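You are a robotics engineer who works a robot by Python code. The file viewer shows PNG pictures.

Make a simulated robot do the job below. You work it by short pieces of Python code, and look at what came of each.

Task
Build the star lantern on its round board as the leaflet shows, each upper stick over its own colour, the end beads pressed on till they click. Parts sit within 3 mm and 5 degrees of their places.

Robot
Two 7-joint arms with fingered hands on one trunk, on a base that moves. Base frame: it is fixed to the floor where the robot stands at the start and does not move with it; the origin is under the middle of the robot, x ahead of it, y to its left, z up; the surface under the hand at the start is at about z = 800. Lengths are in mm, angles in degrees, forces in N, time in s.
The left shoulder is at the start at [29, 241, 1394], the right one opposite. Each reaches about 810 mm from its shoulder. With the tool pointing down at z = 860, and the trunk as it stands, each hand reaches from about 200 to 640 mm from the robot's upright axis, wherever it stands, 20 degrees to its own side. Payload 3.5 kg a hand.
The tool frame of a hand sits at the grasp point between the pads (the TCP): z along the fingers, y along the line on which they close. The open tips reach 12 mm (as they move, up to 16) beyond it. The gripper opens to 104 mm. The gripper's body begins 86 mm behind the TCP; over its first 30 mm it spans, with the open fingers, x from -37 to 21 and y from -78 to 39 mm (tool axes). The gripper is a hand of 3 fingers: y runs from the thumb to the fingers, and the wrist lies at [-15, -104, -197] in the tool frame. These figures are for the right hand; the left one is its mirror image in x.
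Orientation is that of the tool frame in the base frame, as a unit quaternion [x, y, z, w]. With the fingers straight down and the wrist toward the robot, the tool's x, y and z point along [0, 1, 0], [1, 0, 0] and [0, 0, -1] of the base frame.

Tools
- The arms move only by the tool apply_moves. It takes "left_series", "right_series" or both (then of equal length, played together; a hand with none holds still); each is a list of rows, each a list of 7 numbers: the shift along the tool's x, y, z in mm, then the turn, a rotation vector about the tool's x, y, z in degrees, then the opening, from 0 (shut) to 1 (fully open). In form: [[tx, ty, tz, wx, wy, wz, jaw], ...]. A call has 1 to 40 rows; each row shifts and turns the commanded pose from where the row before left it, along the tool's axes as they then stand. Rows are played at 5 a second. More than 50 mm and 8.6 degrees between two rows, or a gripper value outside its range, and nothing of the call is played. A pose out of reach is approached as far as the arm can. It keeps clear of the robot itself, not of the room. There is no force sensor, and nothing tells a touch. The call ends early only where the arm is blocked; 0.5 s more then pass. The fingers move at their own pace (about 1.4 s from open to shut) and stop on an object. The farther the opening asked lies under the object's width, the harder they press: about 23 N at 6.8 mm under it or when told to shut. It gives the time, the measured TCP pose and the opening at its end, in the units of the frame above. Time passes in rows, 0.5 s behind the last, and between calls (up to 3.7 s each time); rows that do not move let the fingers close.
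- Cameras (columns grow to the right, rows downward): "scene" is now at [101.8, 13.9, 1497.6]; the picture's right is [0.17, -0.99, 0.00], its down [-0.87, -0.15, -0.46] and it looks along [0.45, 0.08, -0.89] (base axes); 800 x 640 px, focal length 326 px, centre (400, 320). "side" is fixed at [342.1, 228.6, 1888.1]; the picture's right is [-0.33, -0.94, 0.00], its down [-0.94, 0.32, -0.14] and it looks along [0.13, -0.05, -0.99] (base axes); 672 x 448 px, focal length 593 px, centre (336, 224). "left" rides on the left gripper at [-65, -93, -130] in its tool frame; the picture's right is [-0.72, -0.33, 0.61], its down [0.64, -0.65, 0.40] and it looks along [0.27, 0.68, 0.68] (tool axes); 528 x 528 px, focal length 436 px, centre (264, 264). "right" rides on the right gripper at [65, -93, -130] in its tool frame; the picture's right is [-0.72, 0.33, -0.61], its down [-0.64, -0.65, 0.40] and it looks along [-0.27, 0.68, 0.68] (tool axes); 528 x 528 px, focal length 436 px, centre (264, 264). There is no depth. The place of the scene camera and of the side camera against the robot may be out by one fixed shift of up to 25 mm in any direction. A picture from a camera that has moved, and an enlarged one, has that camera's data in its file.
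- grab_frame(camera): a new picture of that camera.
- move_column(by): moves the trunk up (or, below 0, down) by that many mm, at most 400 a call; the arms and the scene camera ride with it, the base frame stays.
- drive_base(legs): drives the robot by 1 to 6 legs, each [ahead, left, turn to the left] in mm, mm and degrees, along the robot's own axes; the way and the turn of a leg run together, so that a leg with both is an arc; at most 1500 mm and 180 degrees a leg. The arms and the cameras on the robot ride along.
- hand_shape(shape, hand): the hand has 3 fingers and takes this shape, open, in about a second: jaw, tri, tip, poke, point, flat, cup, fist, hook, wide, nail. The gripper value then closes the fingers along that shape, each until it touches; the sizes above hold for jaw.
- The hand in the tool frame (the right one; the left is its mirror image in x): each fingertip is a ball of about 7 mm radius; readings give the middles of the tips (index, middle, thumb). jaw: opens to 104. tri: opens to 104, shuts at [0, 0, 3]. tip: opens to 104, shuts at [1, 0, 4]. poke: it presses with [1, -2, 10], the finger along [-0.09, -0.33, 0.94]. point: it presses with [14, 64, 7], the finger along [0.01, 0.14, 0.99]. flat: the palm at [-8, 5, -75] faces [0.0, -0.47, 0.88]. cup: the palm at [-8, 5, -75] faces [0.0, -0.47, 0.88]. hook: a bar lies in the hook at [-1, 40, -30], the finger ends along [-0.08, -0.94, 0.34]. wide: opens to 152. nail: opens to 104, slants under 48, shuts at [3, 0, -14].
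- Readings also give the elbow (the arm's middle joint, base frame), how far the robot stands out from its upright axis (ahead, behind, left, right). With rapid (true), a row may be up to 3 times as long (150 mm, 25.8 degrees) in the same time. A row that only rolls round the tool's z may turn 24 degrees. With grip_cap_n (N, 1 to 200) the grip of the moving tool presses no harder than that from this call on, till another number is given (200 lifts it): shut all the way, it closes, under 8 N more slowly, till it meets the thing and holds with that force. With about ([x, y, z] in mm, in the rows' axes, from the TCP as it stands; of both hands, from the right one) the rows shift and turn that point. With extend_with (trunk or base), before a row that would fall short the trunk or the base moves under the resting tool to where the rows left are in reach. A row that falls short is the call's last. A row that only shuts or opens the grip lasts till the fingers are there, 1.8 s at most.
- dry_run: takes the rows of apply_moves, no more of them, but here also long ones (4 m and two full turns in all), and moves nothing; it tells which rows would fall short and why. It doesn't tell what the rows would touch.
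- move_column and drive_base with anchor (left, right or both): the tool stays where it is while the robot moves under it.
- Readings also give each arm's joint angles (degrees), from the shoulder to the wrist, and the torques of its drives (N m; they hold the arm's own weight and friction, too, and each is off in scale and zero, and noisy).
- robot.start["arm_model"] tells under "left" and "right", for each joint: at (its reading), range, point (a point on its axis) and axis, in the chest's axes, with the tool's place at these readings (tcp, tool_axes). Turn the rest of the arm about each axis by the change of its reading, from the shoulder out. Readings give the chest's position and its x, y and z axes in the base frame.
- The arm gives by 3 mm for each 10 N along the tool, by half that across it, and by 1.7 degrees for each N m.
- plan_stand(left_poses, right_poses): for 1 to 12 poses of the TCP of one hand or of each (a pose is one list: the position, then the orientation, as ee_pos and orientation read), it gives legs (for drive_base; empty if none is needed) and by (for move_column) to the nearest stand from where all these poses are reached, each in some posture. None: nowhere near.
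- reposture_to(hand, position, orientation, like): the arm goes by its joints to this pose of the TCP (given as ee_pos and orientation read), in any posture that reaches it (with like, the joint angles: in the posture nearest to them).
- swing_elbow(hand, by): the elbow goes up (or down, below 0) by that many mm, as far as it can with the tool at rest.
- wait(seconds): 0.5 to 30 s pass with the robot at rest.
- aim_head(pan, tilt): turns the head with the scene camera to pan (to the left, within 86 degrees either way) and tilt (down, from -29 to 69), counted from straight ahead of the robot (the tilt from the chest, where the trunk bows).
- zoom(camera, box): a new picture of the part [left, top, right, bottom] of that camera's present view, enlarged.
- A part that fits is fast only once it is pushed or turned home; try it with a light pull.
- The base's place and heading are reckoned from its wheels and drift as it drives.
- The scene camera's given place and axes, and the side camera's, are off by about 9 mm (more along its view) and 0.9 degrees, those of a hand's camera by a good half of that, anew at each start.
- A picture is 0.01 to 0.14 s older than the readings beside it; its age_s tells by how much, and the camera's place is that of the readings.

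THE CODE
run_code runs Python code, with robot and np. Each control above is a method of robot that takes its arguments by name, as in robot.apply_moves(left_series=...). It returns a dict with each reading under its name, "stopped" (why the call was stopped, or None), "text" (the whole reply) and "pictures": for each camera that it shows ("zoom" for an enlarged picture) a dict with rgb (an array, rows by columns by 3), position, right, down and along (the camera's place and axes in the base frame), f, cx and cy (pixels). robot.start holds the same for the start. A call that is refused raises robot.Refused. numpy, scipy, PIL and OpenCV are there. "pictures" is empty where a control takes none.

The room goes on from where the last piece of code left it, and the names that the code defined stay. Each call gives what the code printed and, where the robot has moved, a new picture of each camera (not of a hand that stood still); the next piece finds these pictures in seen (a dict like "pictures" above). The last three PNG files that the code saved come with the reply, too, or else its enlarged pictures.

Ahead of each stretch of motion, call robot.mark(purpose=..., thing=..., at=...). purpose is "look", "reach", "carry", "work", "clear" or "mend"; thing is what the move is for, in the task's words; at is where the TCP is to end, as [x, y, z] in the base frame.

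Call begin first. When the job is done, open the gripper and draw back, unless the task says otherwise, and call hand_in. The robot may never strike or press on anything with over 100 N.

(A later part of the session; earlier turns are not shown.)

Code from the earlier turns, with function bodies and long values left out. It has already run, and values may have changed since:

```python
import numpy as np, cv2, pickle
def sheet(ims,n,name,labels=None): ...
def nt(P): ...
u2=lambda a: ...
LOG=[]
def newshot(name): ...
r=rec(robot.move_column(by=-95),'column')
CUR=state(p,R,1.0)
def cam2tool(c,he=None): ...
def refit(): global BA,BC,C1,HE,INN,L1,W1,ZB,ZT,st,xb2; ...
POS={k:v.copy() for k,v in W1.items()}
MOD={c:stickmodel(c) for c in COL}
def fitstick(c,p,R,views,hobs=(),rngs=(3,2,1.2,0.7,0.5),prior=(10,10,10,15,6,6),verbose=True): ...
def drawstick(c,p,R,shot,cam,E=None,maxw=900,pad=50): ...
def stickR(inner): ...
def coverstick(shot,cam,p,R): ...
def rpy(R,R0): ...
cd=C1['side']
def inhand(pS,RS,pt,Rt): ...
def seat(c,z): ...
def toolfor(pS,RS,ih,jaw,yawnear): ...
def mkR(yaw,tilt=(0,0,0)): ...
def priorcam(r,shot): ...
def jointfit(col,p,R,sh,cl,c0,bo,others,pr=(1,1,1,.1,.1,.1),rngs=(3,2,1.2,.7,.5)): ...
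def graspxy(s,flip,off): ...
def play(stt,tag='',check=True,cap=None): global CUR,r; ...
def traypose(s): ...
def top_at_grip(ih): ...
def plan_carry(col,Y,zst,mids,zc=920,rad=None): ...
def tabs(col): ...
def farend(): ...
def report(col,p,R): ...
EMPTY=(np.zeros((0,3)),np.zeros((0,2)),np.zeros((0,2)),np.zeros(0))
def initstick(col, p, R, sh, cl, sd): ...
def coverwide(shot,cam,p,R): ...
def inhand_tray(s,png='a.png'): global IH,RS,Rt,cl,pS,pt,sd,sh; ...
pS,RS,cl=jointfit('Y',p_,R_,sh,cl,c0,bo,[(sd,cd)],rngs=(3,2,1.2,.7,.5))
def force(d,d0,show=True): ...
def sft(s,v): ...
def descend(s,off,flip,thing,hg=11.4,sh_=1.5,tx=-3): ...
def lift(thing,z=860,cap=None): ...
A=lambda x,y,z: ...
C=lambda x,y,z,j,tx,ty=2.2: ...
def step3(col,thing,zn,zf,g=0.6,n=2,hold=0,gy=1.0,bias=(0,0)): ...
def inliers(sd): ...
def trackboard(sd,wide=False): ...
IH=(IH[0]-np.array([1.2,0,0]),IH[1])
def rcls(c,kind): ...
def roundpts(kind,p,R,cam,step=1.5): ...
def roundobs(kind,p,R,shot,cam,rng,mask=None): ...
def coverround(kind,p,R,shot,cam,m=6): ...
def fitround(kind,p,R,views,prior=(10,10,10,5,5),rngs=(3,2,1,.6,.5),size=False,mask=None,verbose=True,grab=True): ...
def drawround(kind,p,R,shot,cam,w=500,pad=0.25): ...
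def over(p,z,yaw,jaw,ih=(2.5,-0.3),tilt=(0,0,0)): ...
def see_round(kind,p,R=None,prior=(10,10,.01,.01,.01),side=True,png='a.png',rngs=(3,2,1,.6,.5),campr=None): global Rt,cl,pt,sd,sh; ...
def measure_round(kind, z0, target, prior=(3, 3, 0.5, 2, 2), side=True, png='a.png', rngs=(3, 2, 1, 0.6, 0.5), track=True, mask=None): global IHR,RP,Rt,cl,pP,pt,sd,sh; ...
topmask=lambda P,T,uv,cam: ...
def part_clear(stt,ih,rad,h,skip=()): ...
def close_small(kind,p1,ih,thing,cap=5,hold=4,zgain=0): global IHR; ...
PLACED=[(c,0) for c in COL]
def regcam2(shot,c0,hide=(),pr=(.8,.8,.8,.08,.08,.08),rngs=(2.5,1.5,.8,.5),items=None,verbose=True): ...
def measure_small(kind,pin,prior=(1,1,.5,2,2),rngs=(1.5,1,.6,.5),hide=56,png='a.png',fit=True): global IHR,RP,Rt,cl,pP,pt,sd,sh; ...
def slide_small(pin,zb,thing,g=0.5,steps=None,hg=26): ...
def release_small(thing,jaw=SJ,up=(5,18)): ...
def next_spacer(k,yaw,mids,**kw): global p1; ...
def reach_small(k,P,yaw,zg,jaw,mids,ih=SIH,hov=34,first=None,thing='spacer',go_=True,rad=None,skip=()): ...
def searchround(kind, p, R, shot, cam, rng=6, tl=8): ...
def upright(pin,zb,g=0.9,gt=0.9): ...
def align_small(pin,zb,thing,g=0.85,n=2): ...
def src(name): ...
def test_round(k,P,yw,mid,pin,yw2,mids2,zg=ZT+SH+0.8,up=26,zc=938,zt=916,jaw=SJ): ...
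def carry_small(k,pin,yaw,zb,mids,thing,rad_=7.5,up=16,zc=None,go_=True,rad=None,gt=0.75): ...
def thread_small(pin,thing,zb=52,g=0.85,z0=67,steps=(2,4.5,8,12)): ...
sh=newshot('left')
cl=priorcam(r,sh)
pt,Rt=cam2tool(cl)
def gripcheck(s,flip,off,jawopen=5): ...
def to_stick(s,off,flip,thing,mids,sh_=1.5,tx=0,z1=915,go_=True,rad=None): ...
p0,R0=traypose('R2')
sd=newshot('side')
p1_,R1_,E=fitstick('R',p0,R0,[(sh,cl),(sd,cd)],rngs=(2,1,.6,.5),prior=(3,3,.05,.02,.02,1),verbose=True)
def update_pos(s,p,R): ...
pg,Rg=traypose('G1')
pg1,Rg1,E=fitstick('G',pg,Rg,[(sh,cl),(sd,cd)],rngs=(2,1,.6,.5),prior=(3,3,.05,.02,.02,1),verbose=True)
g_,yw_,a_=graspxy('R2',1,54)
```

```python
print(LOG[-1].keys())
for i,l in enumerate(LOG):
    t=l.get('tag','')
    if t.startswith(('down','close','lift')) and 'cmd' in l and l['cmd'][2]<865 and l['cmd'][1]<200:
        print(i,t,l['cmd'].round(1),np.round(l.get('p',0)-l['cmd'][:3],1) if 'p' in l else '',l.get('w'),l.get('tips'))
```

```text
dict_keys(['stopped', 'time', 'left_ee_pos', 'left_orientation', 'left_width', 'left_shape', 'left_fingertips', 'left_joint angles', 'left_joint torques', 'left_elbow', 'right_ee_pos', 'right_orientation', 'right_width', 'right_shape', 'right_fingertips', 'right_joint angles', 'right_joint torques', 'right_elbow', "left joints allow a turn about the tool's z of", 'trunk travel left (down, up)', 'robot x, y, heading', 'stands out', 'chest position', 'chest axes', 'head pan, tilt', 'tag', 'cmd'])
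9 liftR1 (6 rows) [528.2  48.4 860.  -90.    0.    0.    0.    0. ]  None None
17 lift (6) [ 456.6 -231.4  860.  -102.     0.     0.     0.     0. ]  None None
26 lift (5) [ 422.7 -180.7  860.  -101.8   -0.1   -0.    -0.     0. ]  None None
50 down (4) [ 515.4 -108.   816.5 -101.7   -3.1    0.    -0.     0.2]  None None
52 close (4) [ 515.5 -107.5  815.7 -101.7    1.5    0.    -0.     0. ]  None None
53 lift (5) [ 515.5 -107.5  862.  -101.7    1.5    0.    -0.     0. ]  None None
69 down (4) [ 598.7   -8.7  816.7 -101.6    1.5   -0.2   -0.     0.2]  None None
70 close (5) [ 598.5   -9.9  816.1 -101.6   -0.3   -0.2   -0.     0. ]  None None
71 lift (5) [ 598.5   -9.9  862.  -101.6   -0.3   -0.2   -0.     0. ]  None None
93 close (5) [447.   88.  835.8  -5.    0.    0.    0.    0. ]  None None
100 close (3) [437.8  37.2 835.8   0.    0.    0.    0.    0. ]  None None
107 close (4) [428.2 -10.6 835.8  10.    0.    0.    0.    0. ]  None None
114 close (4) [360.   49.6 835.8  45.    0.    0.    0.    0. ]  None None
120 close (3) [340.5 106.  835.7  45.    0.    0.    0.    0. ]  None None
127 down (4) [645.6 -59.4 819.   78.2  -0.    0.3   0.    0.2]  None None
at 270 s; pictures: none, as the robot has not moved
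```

```python
for i,l in enumerate(LOG):
    if 'cmd' in l and l['cmd'][2]<822 and l['cmd'][1]<200 or l['tag'].startswith('lift'):
        print(i,l['tag'],l['cmd'].round(1),'z read',round(l['left_ee_pos'][2]-ZT,1),l['left_width'],l['left_fingertips'])
        if l['cmd'][2]<822 and i>0: force(l,LOG[i-1])
```

```text
5 graspR1 (7 rows) [ 529.7   47.6  815.  -101.6    0.     0.     0.     0. ] z read 12.5 16.6 [[-5.4, 17.6, 4.8], [11.0, 9.8, 5.3], [0.4, -17.7, 3.3]]
force on hand [-0.59 -3.69  5.4 ] sd [0.43 0.72 1.04] res [ 0.56 -0.24  0.04 -0.21  0.   -0.07 -0.02]
6 easeR1 (3 rows) [ 529.7   47.6  817.6 -101.6    0.     0.     0.     0. ] z read 13.0 11.0 [[-7.2, 12.0, 1.6], [13.3, 7.9, 5.0], [-1.9, -13.1, 2.4]]
force on hand [ 0.73  3.1  -6.56] sd [0.43 0.72 1.04] res [ 0.04  0.48 -0.26 -0.21  0.05  0.03  0.01]
7 regrip (4 rows) [528.2  48.4 816.6 -90.   -3.    0.   -0.    0.2] z read 14.0 24.5 [[-6.6, 19.2, 4.4], [10.6, 19.0, 4.1], [1.3, -19.1, 2.9]]
force on hand [1.41 0.83 4.08] sd [0.45 0.82 1.1 ] res [-0.48 -0.03 -0.03  0.38 -0.02  0.02 -0.03]
8 regrip2 (5 rows) [528.2  48.4 817.4 -90.    0.    0.    0.    0. ] z read 14.8 8.5 [[-5.8, 11.2, 5.0], [10.7, 12.2, 4.0], [-0.1, -14.8, 2.8]]
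force on hand [-1.49  0.29 -1.94] sd [0.45 0.78 1.12] res [-0.5  -0.15  0.19  0.06  0.    0.06  0.02]
9 liftR1 (6 rows) [528.2  48.4 860.  -90.    0.    0.    0.    0. ] z read 56.2 8.0 [[-5.8, 11.2, 5.0], [10.7, 10.7, 3.8], [-0.1, -14.8, 2.8]]
16 grab (9) [ 456.6 -231.4  818.7 -102.     0.     0.     0.     0. ] z read 13.6 10.7 [[-6.1, 10.9, 4.1], [10.7, 10.7, 4.1], [0.0, -14.6, 3.1]]
force on hand [ 0.51 -1.36 -1.48] sd [0.42 0.8  1.03] res [-0.31  0.19  0.13  0.04  0.02  0.04  0.02]
17 lift (6) [ 456.6 -231.4  860.  -102.     0.     0.     0.     0. ] z read 55.3 10.6 [[-5.6, 9.9, 4.4], [10.5, 11.7, 3.3], [0.0, -14.6, 3.1]]
25 grab (10) [ 422.7 -180.7  819.3 -101.8   -0.1   -0.    -0.     0. ] z read 14.5 10.8 [[-6.3, 10.9, 4.1], [11.2, 11.6, 4.2], [0.3, -12.8, 3.2]]
force on hand [ 0.46 -0.91 -1.29] sd [0.42 0.83 1.1 ] res [-0.06  0.22 -0.09  0.02 -0.01  0.03  0.03]
26 lift (5) [ 422.7 -180.7  860.  -101.8   -0.1   -0.    -0.     0. ] z read 55.4 10.8 [[-6.3, 10.9, 4.1], [11.2, 11.6, 4.2], [0.3, -12.8, 3.2]]
30 lift (7) [627.  458.6 880.  -36.3   0.    0.    0.    0. ] z read 75.2 10.5 [[-6.7, 11.1, 4.2], [10.6, 10.5, 3.1], [0.2, -13.0, 1.9]]
50 down (4) [ 515.4 -108.   816.5 -101.7   -3.1    0.    -0.     0.2] z read 12.9 20.8 [[-6.3, 16.8, 3.9], [11.2, 17.6, 4.1], [-0.3, -18.5, 2.8]]
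force on hand [0.26 1.   4.42] sd [0.42 0.78 1.01] res [ 1.27 -0.26 -0.41 -0.22 -0.07 -0.11  0.01]
51 level (2) [ 515.6 -107.   815.1 -101.7    1.5    0.    -0.     0.2] z read 13.0 19.3 [[-6.3, 16.8, 3.9], [11.2, 17.6, 4.1], [-0.6, -18.6, 3.8]]
force on hand [-0.03 -2.13 -0.57] sd [0.42 0.73 1.03] res [-0.37 -0.04  0.35 -0.15  0.14 -0.01 -0.09]
52 close (4) [ 515.5 -107.5  815.7 -101.7    1.5    0.    -0.     0. ] z read 13.5 4.9 [[-5.5, 11.8, 4.5], [11.3, 10.9, 4.7], [-1.1, -13.1, 4.4]]
force on hand [-0.26 -0.26  0.28] sd [0.42 0.73 1.03] res [ 0.22 -0.09 -0.29  0.35 -0.15 -0.01  0.05]
53 lift (5) [ 515.5 -107.5  862.  -101.7    1.5    0.    -0.     0. ] z read 58.8 5.2 [[-6.1, 10.8, 4.7], [11.0, 10.2, 4.2], [0.0, -13.1, 3.7]]
69 down (4) [ 598.7   -8.7  816.7 -101.6    1.5   -0.2   -0.     0.2] z read 13.8 19.2 [[-5.0, 16.7, 4.2], [10.9, 16.1, 4.6], [0.2, -18.1, 2.9]]
force on hand [-0.15 -0.81  3.05] sd [0.44 0.64 0.92] res [ 0.38  0.2  -0.32 -0.17  0.04 -0.04 -0.04]
70 close (5) [ 598.5   -9.9  816.1 -101.6   -0.3   -0.2   -0.     0. ] z read 14.1 6.1 [[-5.9, 9.9, 4.9], [12.1, 10.7, 4.1], [-0.6, -15.3, 4.1]]
force on hand [1.26 3.   0.44] sd [0.44 0.65 0.91] res [-0.49  0.39  0.01 -0.17  0.11  0.05 -0.01]
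71 lift (5) [ 598.5   -9.9  862.  -101.6   -0.3   -0.2   -0.     0. ] z read 57.9 6.6 [[-5.9, 9.9, 4.9], [12.1, 10.7, 4.1], [0.4, -13.5, 2.6]]
127 down (4) [645.6 -59.4 819.   78.2  -0.    0.3   0.    0.2] z read 13.8 22.8 [[-5.4, 16.9, 4.5], [10.6, 17.7, 3.6], [0.2, -18.0, 3.4]]
force on hand [-0.35  0.2  -0.03] sd [0.52 0.49 0.85] res [ 0.59 -0.12 -0.12 -0.65 -0.02 -0.01  0.03]
at 270 s; pictures: none, as the robot has not moved
```

```python
def grab_stick(s,thing,dzc=-1.0,dy=0,cap=7):
    global IH
    p0,R0=traypose(s); c=sft(CUR,[*(dy*u2(CUR[3])),dzc]); m=c.copy(); c[7]=0; robot.mark(purpose="reach",thing=thing,at=list(c[:3]))
    IH=inhand(p0,R0,pt+(c[:3]-CUR[:3])*[1,1,.3],Rt); m[7]=CUR[7]-0.04
    play([m]+[c]*3,'close',check=False,cap=cap); force(LOG[-1],LOG[-2])
grab_stick('R2','upper red stick',dzc=-1.1)
```

```text
close (4) t 271.6 stop None w 12.3 J [44, 4, 8, 41, -36, -97, 115] elb [392, 2, 1086] chz 1300.9 
   tips [[-6.1, 10.4, 4.2], [11.7, 12.0, 4.1], [-0.4, -13.9, 1.8]] tq [10.53, 1.25, -0.67, 3.83, -0.63, -0.23]
   cmd [645.59 -59.44 817.92  78.16  -0.03   0.35   0.     0.  ] err [-0.49 -0.16 -0.12] [-0.07 -0.22 -0.25]
force on hand [ 0.4  -0.05 -0.35] sd [0.53 0.49 0.85] res [-0.12 -0.46 -0.13 -0.1  -0.08  0.01  0.01]
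at 272 s; pictures: scene, left, side
```

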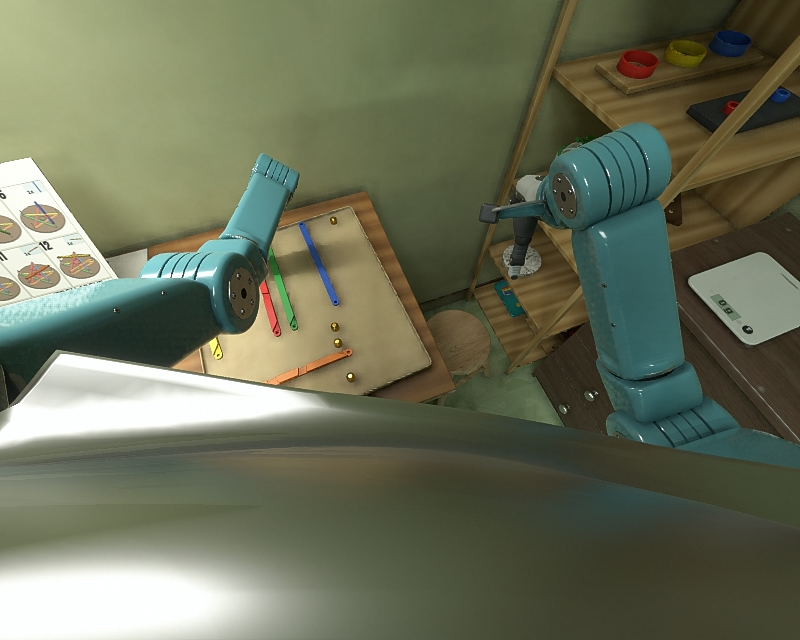

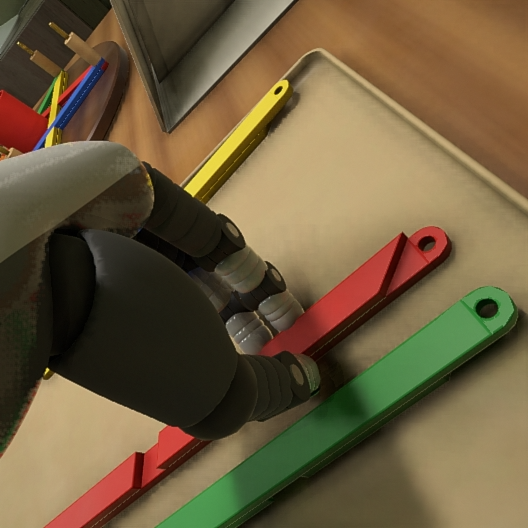

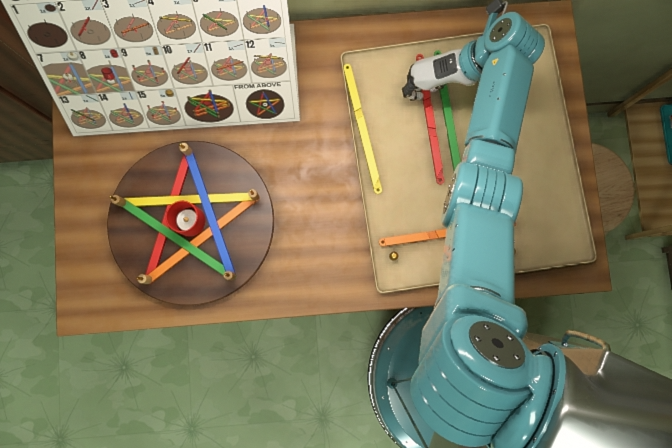

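```python
lift('upper red stick',862,cap=9)
for e in 'fn': POS.pop('R2'+e,None)
inhand_tray('R2'); print(IH[0],rpy(RS,stickR(0)))
```

```text
lift (5) t 273.2 stop None w 10.3 J [41, 4, 8, 54, -36, -106, 109] elb [385, 6, 1076] chz 1300.9 
   tips [[-6.1, 10.4, 4.2], [11.4, 10.5, 4.9], [0.7, -13.7, 3.0]] tq [10.64, 1.89, -0.54, 4.0, -0.64, -0.06]
   cmd [645.59 -59.44 862.    78.16  -0.03   0.35   0.     0.  ] err [ 0.41 -0.16 -2.3 ] [-0.07 -0.22 -0.25]
init [-2.  -1.5 -0.5  0. ] 78
joint [(152, 0.18), (231, 0.29), (0, None), (4, 1.04), (4, 0.7), (4, 2.14)] [(0, -1), (1, -1), (1, 1)] cam [ 0.18 -0.03  0.1   0.    0.   -0.03] sd [0.15 0.12 0.52 0.36 0.09 0.03]
in hand moved [ 0.07 -1.74  1.43] [1.5  0.95 2.08] top at grip [-0.07 -0.29  3.04]
[54.34 -2.23 14.05] [  1.9   -0.55 -99.84]
at 273 s; pictures: scene, left, side, a.png
```

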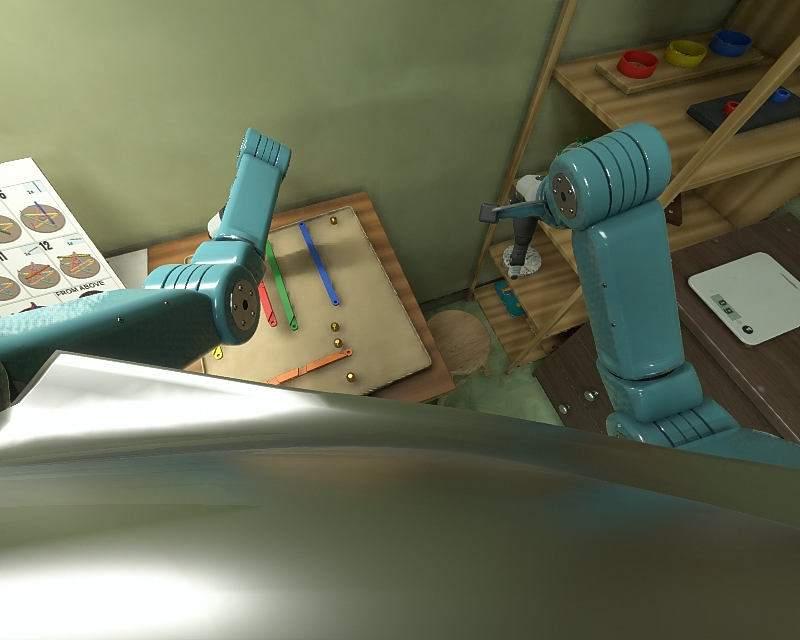

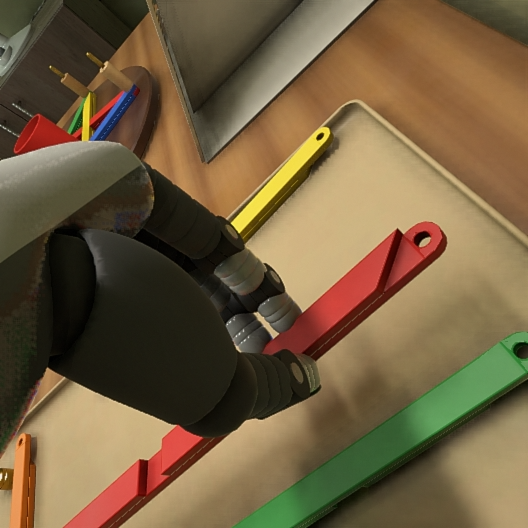

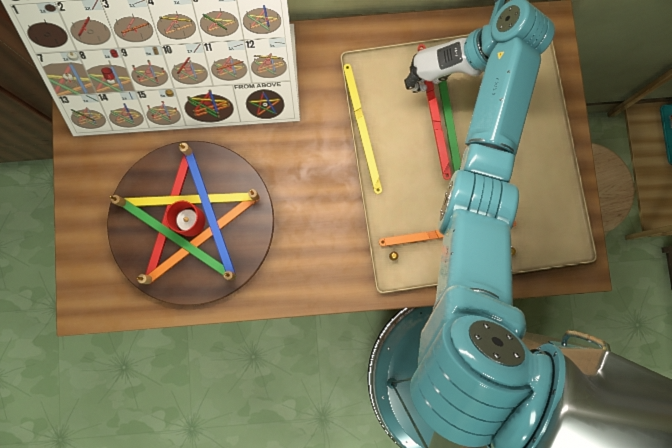

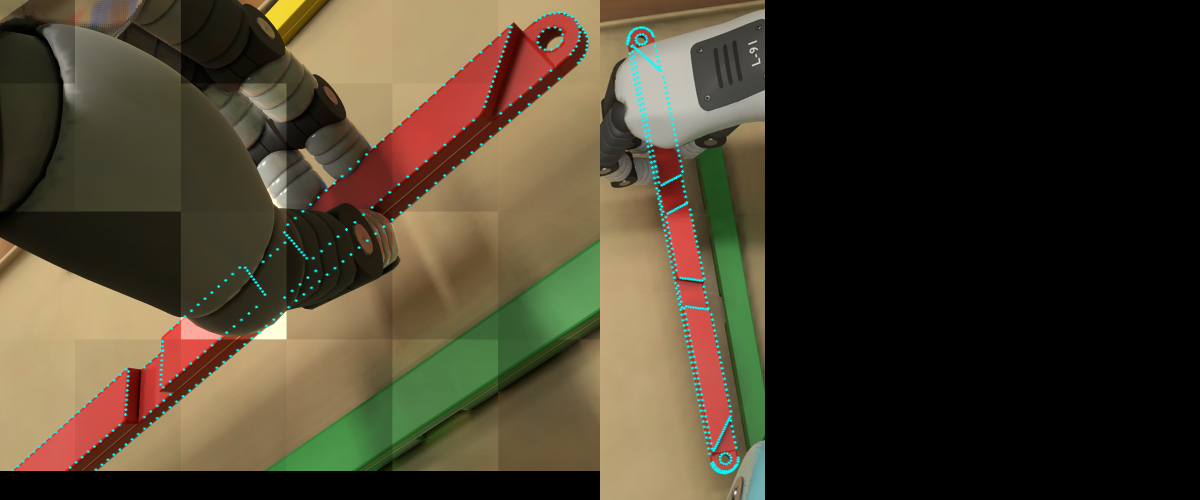

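```python
tg=toolfor(*seat('R',ZB+71),IH,0,55); print(nt(CUR[:3]),nt(tg[:3]),tg, tabs('R'), farend())
stt=plan_carry('R',55,ZB+71,[(490,300,68)],zc=922)
```

```text
[639.57 106.14 862.  ] [495.77 571.4  898.91] [624.42 427.07 898.91  52.99  -1.54   1.11  -0.01   0.  ] {-1: array([-118.88,    0.  ,    0.  ]), 1: array([118.88,   0.  ,   0.  ])} 1
clear {'T': 3, 'BL': 3, 'BR': 26, 'R': 26, 'shade': 11}
16 [624.42 427.07 898.91  52.99  -1.54   1.11  -0.01   0.  ] every row is in reach
at 273 s; pictures: scene, side
```

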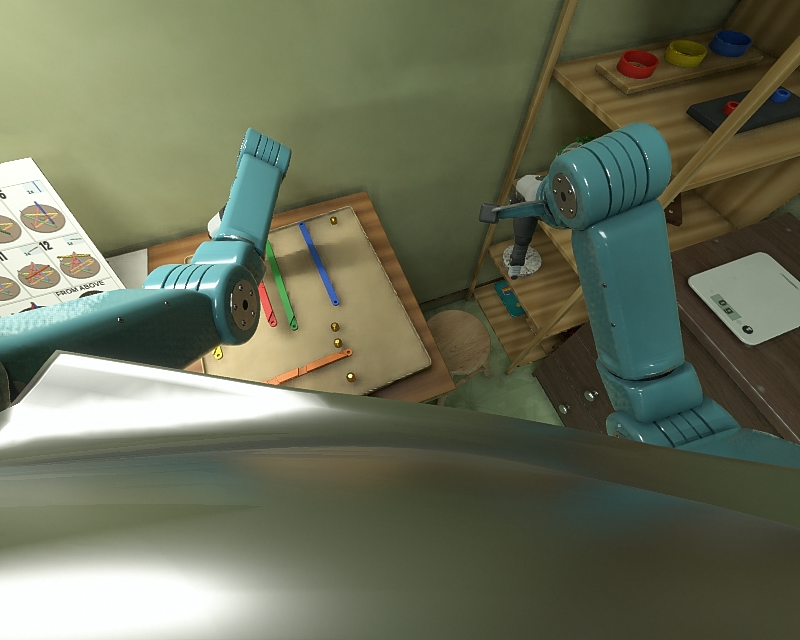

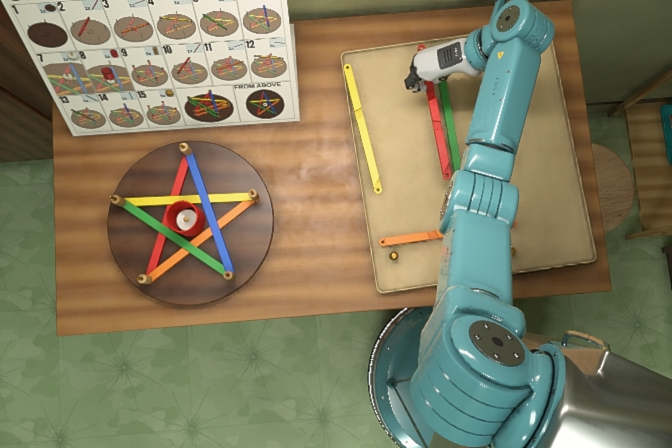

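```python
def measure(col,png='a.png',rngs=(1.8,1.2,.8,.6,.5),init=False):
    global sh,sd,cl,pS,RS,pt,Rt,IH
    if abs(r['left_fingertips'][2][1])<9: raise RuntimeError('hand is empty')
    sd=newshot('side'); trackboard(sd)
    sh=newshot('left'); c0=priorcam(r,sh)
    if init: sh.fill(robot,(200,500,3168,3168))
    c1,bo=regcam2(sh,c0,items=[it for it in PLACED if it[0]!=col]); pr=np.array([.3,.3,.3,.05,.05,.05])
    pt,Rt=cam2tool(c1); p,R=pt+Rt@IH[0],Rt@IH[1]
    if init: coverwide(sd,cd,p,R); p,R=initstick(col,p,R,sh,c1,sd)
    else: coverstick(sh,c1,p,R); coverstick(sd,cd,p,R); rngs=(2.5,)+tuple(rngs)
    pS,RS,cl=jointfit(col,p,R,sh,c1,c1,EMPTY,[(sd,cd)],pr=pr,rngs=rngs)
    pt,Rt=cam2tool(cl); ihn=inhand(pS,RS,pt,Rt); print('in hand moved',ihn[0]-IH[0],rpy(ihn[1],IH[1]),'top',top_at_grip(ihn),'tool-cmd',pt-CUR[:3],rpy(Rt,mkR(CUR[3],CUR[4:7]))); IH=ihn
    ends=[sd.crop(cd.proj(pS+RS@h),50,2.5) for h in MOD[col]['holes'].values()]
    sheet([drawstick(col,pS,RS,sh,cl,maxw=560),drawstick(col,pS,RS,sd,cd,maxw=500),np.concatenate(ends,0)],3,png)
    return report(col,pS,RS)
stt=plan_carry('R',55,ZB+73,[(490,300,68)],zc=924)
robot.mark(purpose="carry",thing='upper red stick',at=list(stt[-1][:3])); play(stt,'carryR2'); measure('R')
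```

```text
clear {'T': 5, 'BL': 5, 'BR': 28, 'R': 28, 'shade': 12}
16 [624.42 427.07 900.91  52.99  -1.54   1.11  -0.01   0.  ] every row is in reach

carryR2 (16) t 276.7 stop None w 10.2 J [-14, 25, 63, 93, 2, -78, 43] elb [279, 288, 1048] chz 1300.9 
   tips [[-6.1, 10.4, 4.2], [11.4, 10.5, 4.9], [0.7, -13.7, 3.0]] tq [-0.08, 7.28, 2.83, 4.56, -0.51, 0.87]
   cmd [624.42 427.07 900.91  52.99  -1.54   1.11  -0.01   0.  ] err [-0.72  0.43 -0.21] [ 0.12  0.09 -0.01]
board still 57 41 [-0.52 -0.17]
reg2 [ 0.21  0.42  1.07 -0.02 -0.07  0.  ] [(16, 0.09), (71, 0.53), (10, 0.22), (93, 0.49)] sd [0.33 0.29 0.32]
joint [(196, 0.32), (268, 0.33), (0, None), (4, 0.25), (4, 0.8), (4, 0.83)] [(0, -1), (1, -1), (1, 1)] cam [-0.28 -0.25 -0.3  -0.   -0.02 -0.01] sd [0.05 0.09 0.27 0.34 0.13 0.05]
in hand moved [-0.34 -0.32  1.3 ] [-1.24  1.62 -0.19] top [-0.16 -0.99  2.8 ] tool-cmd [-1.2   0.91 -1.52] [ 0.12  0.21 -0.1 ]
STICK rpy [-1.13  1.4  -0.08]  near [ 1.29  0.58 73.28]  far [ 1.22  0.18 67.46]
at 277 s; pictures: scene, left, side, a.png
```

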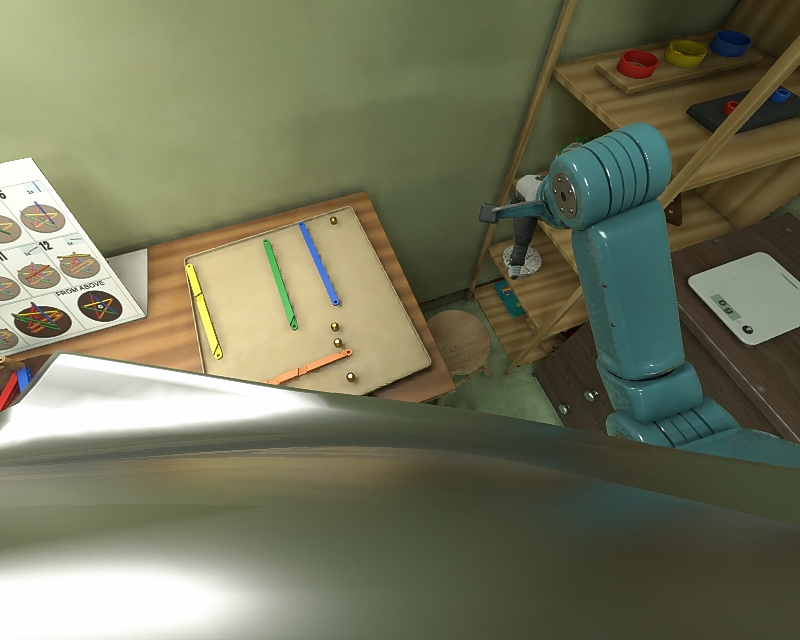

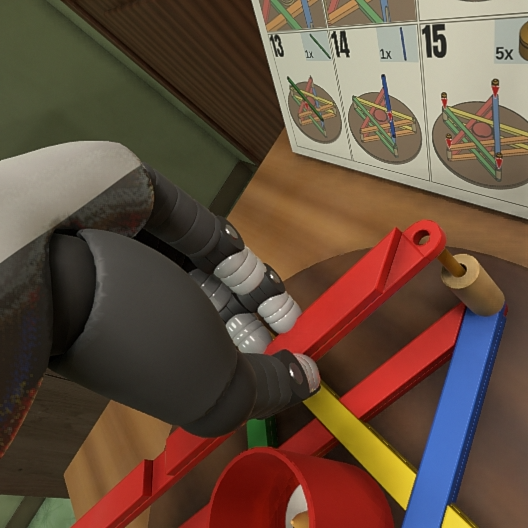

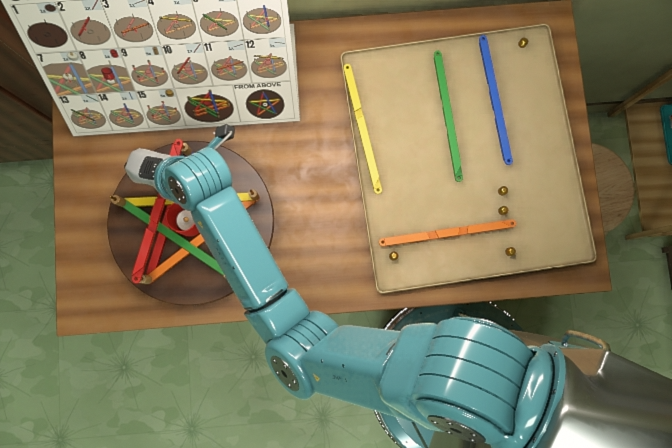

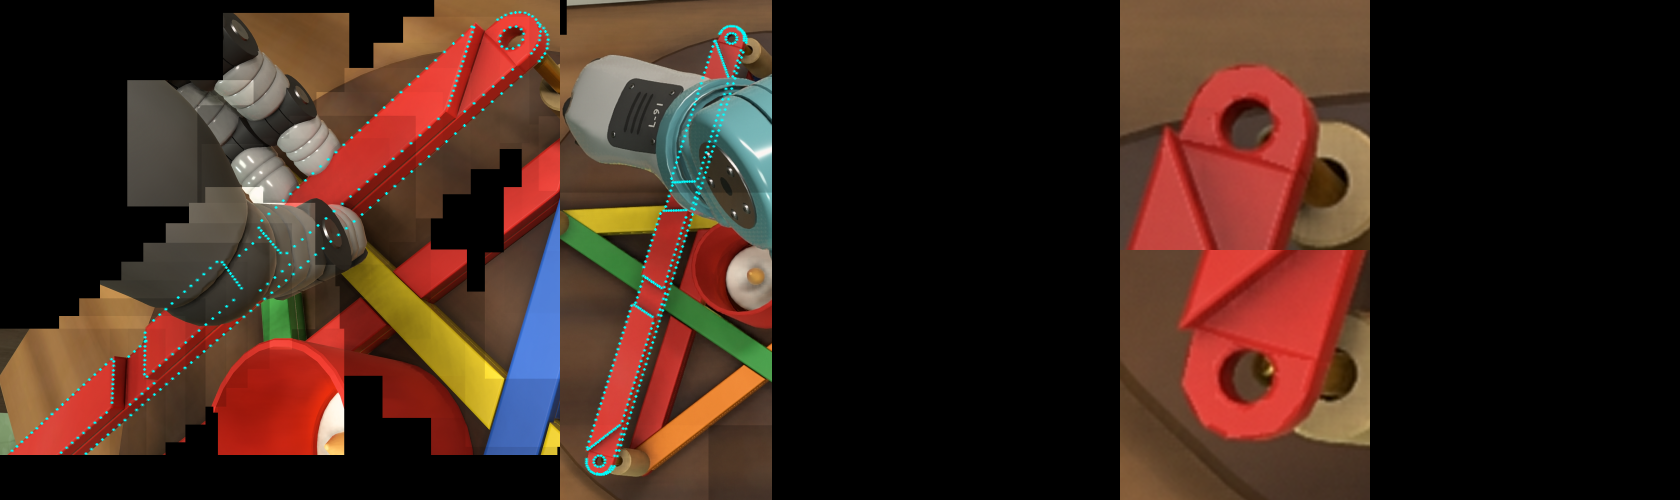

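```python
step3('R','upper red stick',66.5,66.2,g=0.7,n=2)
```

```text
step (2) t 277.4 stop None w 10.2 J [-14, 25, 62, 92, 1, -77, 43] elb [285, 288, 1046] chz 1300.9 
   tips [[-6.1, 10.4, 4.2], [11.4, 10.5, 4.9], [0.7, -13.7, 3.0]] tq [-0.11, 7.94, 2.87, 4.29, -0.49, 0.59]
   cmd [625.61 426.86 895.61  53.05  -1.54   2.4   -0.01   0.  ] err [-1.51 -0.76 -2.01] [ 0.16 -0.37  0.04]
board still 65 45 [-0.79 -0.38]
reg2 [-0.45 -0.03  0.62 -0.04 -0.06 -0.03] [(13, 0.29), (65, 0.38), (9, 0.13), (93, 0.46)] sd [0.27 0.25 0.33]
joint [(188, 0.31), (267, 0.28), (0, None), (4, 0.25), (4, 0.56)] [(0, -1), (1, -1)] cam [-0.1  -0.06 -0.33 -0.01 -0.01 -0.01] sd [0.05 0.1  0.28 0.34 0.13 0.05]
in hand moved [ 0.01 -0.11 -0.14] [ 0.06  0.08 -0.05] top [-0.16 -1.14  2.59] tool-cmd [-1.04 -0.24 -2.04] [ 0.17 -0.39 -0.06]
STICK rpy [-1.04  0.79 -0.12]  near [-0.44  1.12 66.97]  far [-0.46  0.58 63.72]
at 277 s; pictures: scene, left, side, a.png
```

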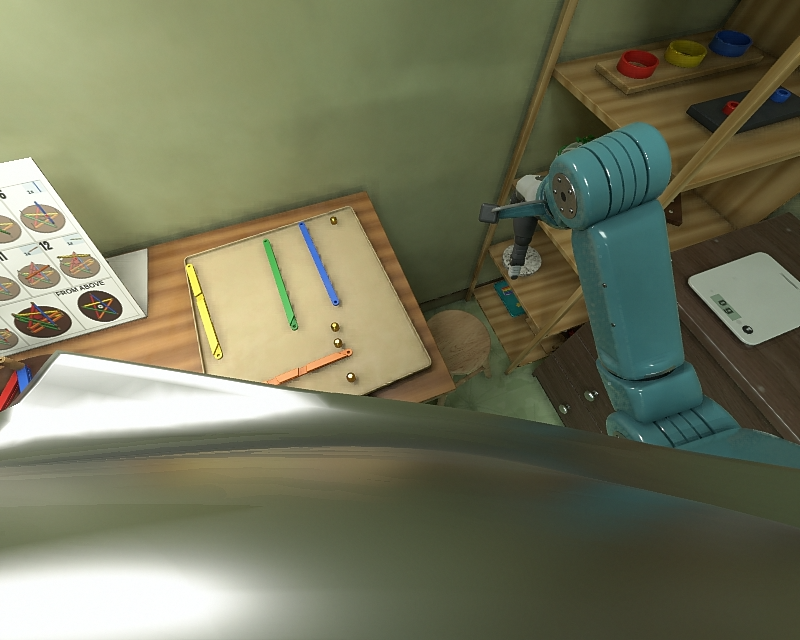

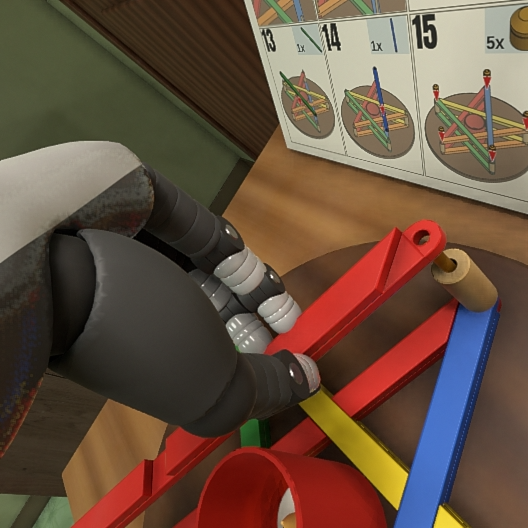

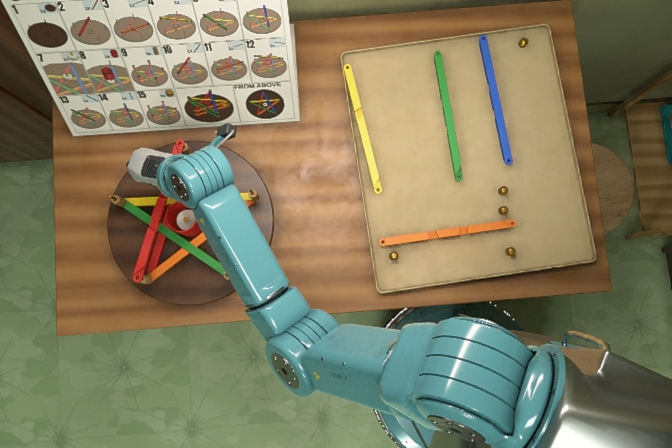

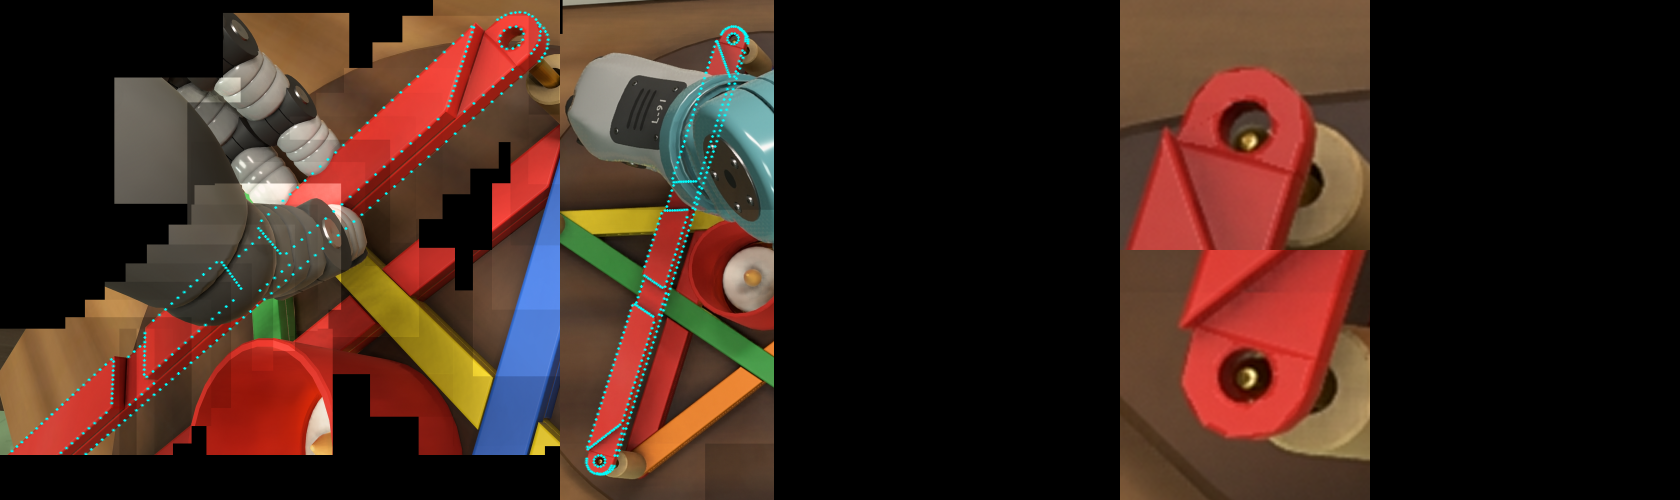

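```python
step3('R','upper red stick',60.0,59.5,g=0.75,n=3,bias=(0.2,0))
```

```text
step (3) t 278.4 stop None w 10.2 J [-13, 26, 61, 90, 0, -77, 43] elb [282, 286, 1044] chz 1300.9 
   tips [[-6.1, 10.4, 4.2], [11.4, 10.5, 4.9], [1.7, -13.1, 3.8]] tq [0.07, 7.84, 2.86, 4.16, -0.51, 0.6]
   cmd [625.82 427.81 889.36  53.14  -1.54   3.04  -0.01   0.  ] err [ 0.68 -1.41 -2.46] [0.15 0.08 0.13]
board still 76 42 [-0.86 -0.43]
reg2 [-0.23  0.45  0.94 -0.02 -0.06  0.01] [(9, 0.29), (62, 0.18), (10, 0.2), (93, 0.48)] sd [0.26 0.25 0.35]
joint [(187, 0.28), (263, 0.36), (0, None)] [] cam [-0.16 -0.07 -0.26 -0.02 -0.01 -0.02] sd [0.06 0.1  0.3  0.35 0.13 0.05]
in hand moved [ 0.35  0.1  -0.39] [-0.07 -0.5  -0.05] top [-0.13 -1.1   2.66] tool-cmd [-0.31 -0.11 -2.71] [0.23 0.01 0.03]
STICK rpy [-1.07 -0.76 -0.16]  near [-0.03 -0.34 58.26]  far [-0.05 -0.95 61.4 ]
at 279 s; pictures: scene, left, side, a.png
```

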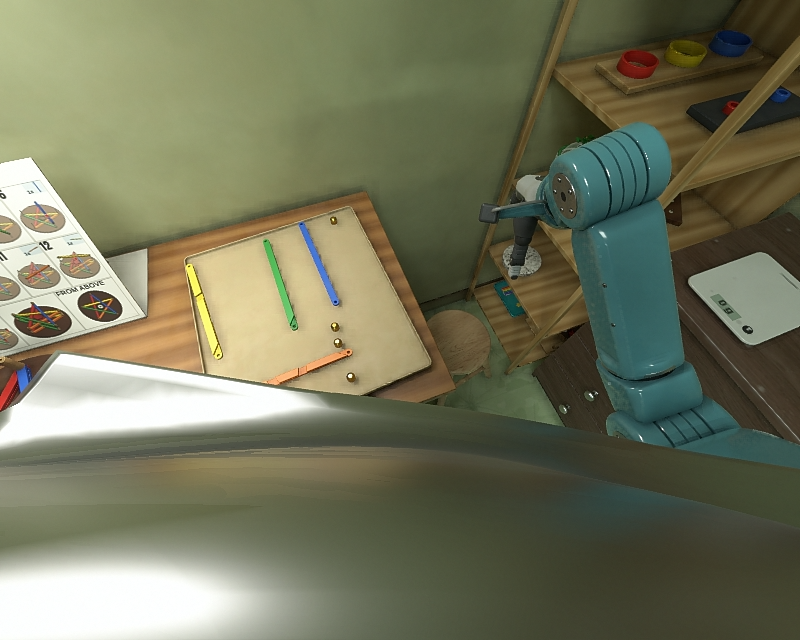

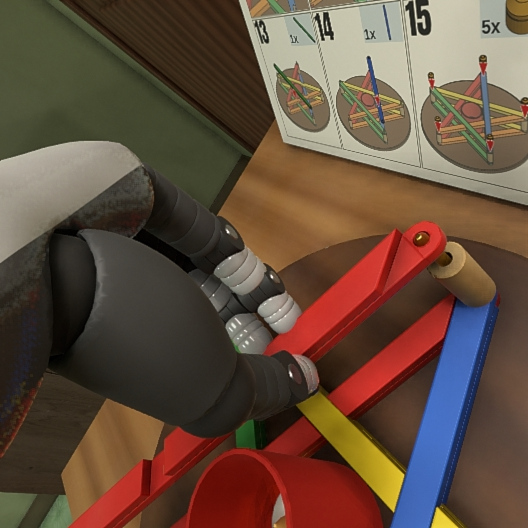

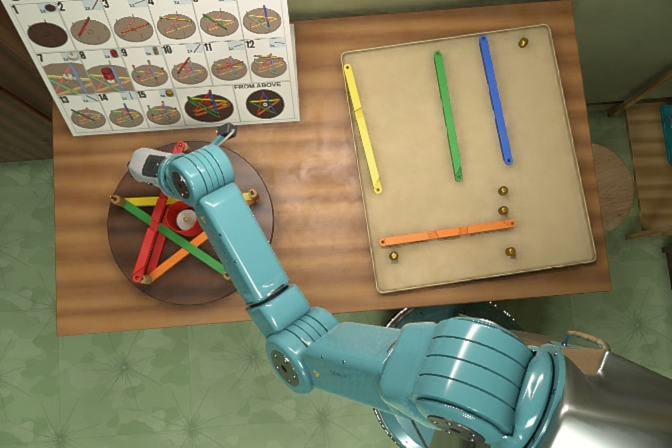

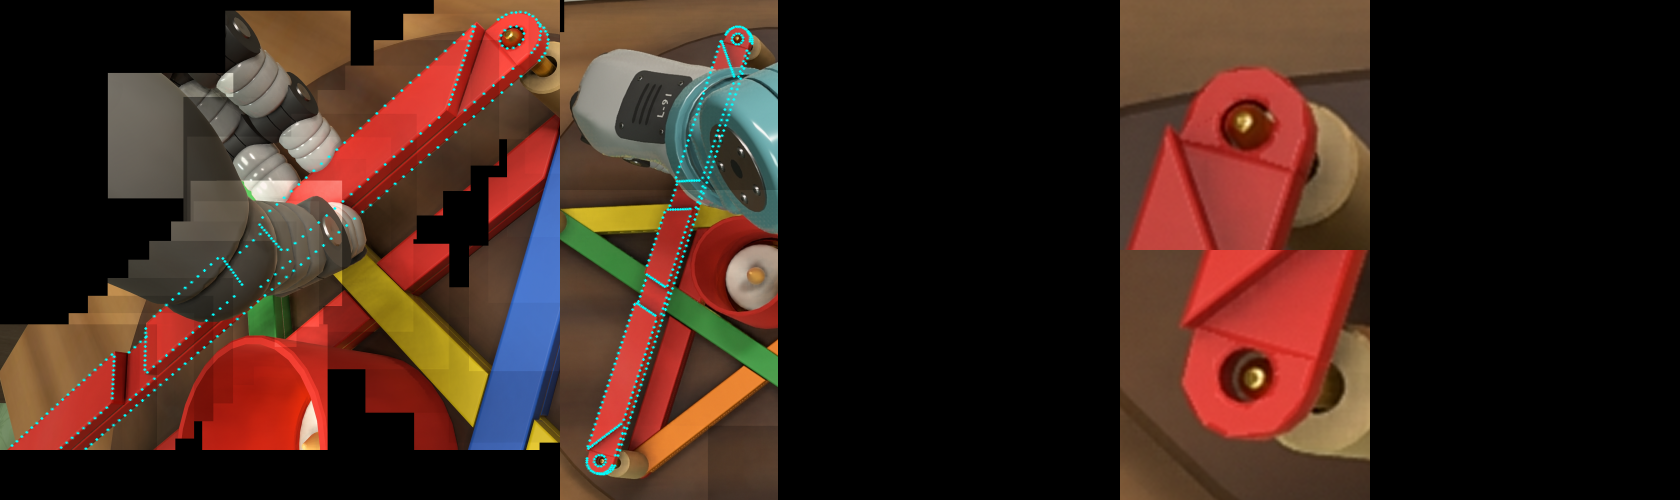

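```python
step3('R','upper red stick',51.5,52.0,g=0.75,n=3,bias=(0.2,0))
```

```text
step (3) t 279.5 stop None w 10.2 J [-13, 25, 61, 90, 0, -75, 43] elb [282, 281, 1043] chz 1300.9 
   tips [[-6.1, 10.4, 4.2], [11.4, 10.5, 4.9], [1.7, -13.1, 3.8]] tq [-0.76, 7.26, 3.2, 4.64, -0.42, 0.73]
   cmd [625.47 427.81 881.87  53.28  -1.54   2.38  -0.01   0.  ] err [-1.57  0.39 -3.27] [0.19 0.12 0.16]
board still 92 45 [-0.68 -0.29]
reg2 [-0.03 -0.49  0.68 -0.02 -0.01 -0.06] [(17, 0.5), (50, 0.17), (5, 0.11), (93, 0.46)] sd [0.25 0.24 0.34]
joint [(178, 0.23), (254, 0.3), (0, None)] [] cam [-0.1  -0.09 -0.27 -0.01 -0.01 -0.01] sd [0.06 0.1  0.31 0.34 0.13 0.05]
in hand moved [ 0.06 -0.09 -0.52] [-0.4  -0.32 -0.02] top [-0.12 -1.27  2.44] tool-cmd [-0.23  0.43 -2.66] [0.2  0.06 0.13]
STICK rpy [-1.47 -0.46 -0.15]  near [ 0.41 -0.52 51.37]  far [ 0.4  -1.1  53.27]
at 280 s; pictures: scene, left, side, a.png
```

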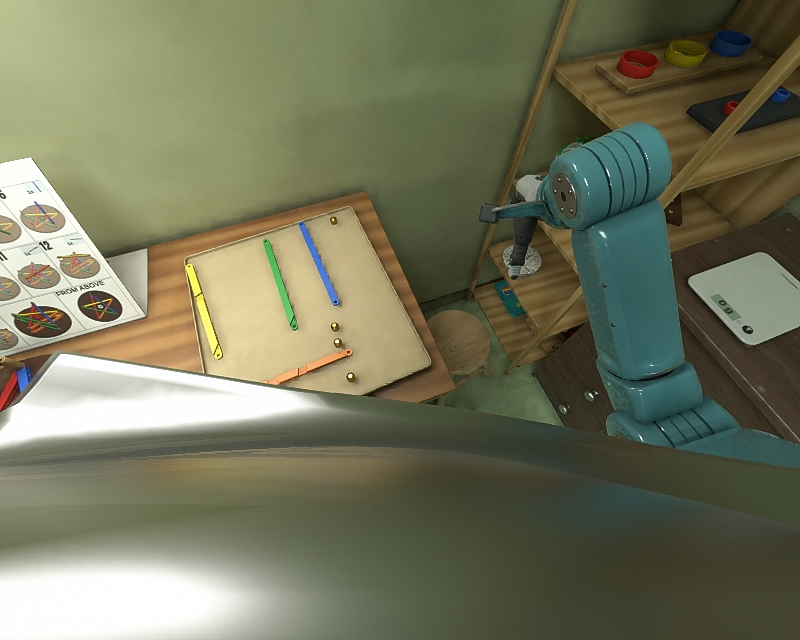

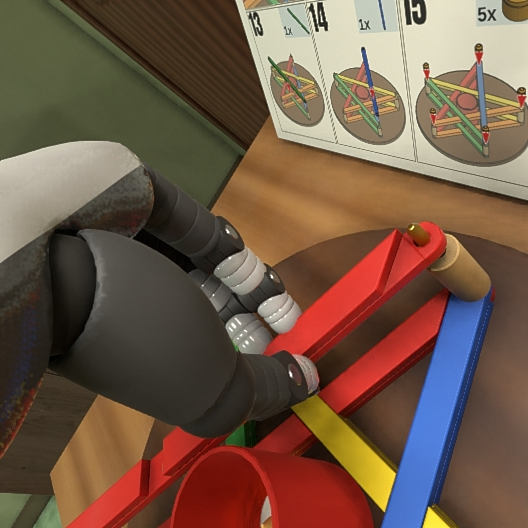

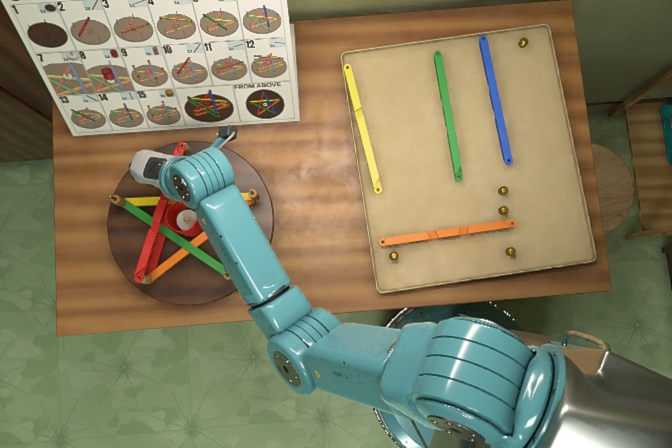

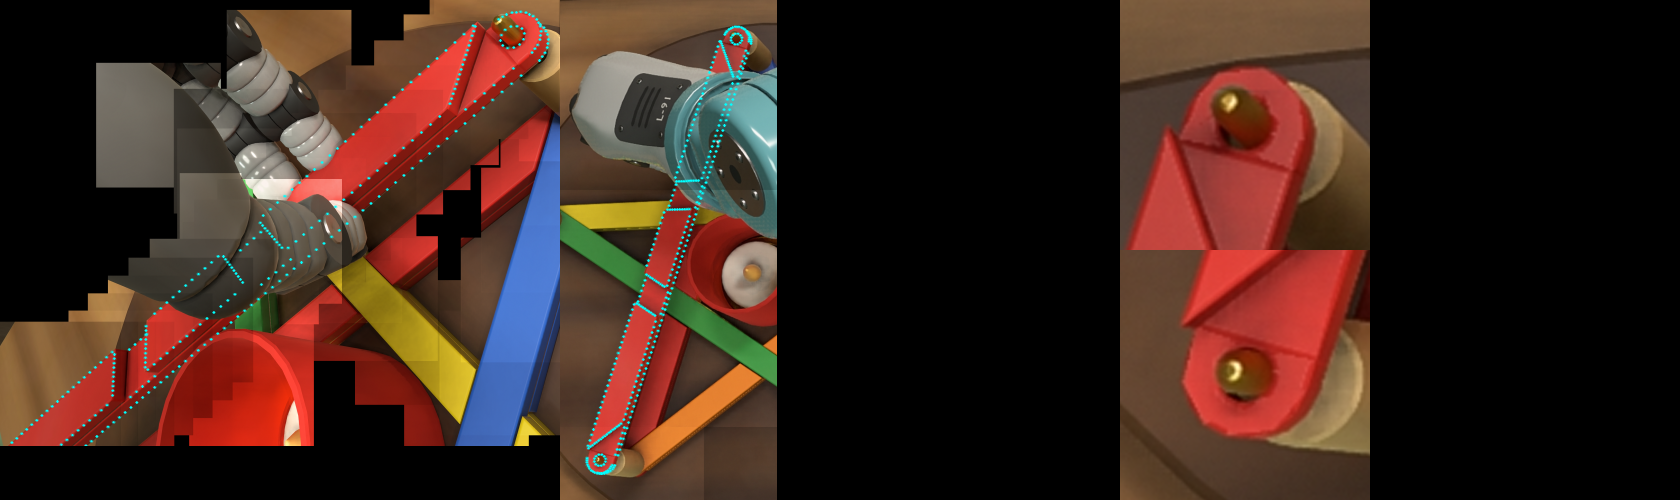

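```python
step3('R','upper red stick',45.0,45.3,g=0.5,n=3,gy=0.5,bias=(0.1,-0.3))
```

```text
step (3) t 280.4 stop None w 10.2 J [-14, 25, 60, 89, 0, -74, 44] elb [281, 284, 1043] chz 1300.7 
   tips [[-6.1, 10.4, 4.2], [11.4, 10.5, 4.9], [1.7, -13.1, 3.8]] tq [-0.03, 7.65, 2.9, 4.08, -0.45, 0.78]
   cmd [625.54 427.73 875.04  53.34  -1.54   1.96  -0.     0.  ] err [-0.04 -0.13 -2.34] [ 0.12 -0.04  0.18]
board still 98 93 [-0.15 -0.03]
reg2 [-0.77  0.49  0.44 -0.05 -0.03 -0.03] [(18, 0.37), (49, 0.12), (2, 0.37), (92, 0.48)] sd [0.24 0.23 0.34]
joint [(173, 0.23), (231, 0.33), (0, None)] [] cam [-0.08  0.01 -0.25 -0.01 -0.01 -0.  ] sd [0.06 0.1  0.3  0.38 0.13 0.05]
in hand moved [0.05 0.19 0.19] [-0.1   0.1  -0.09] top [-0.12 -1.19  2.53] tool-cmd [-0.29  0.39 -2.71] [ 0.2  -0.02  0.15]
STICK rpy [-1.56  0.14 -0.21]  near [ 0.26 -0.44 45.08]  far [ 0.26 -1.31 44.5 ]
at 281 s; pictures: scene, left, side, a.png
```

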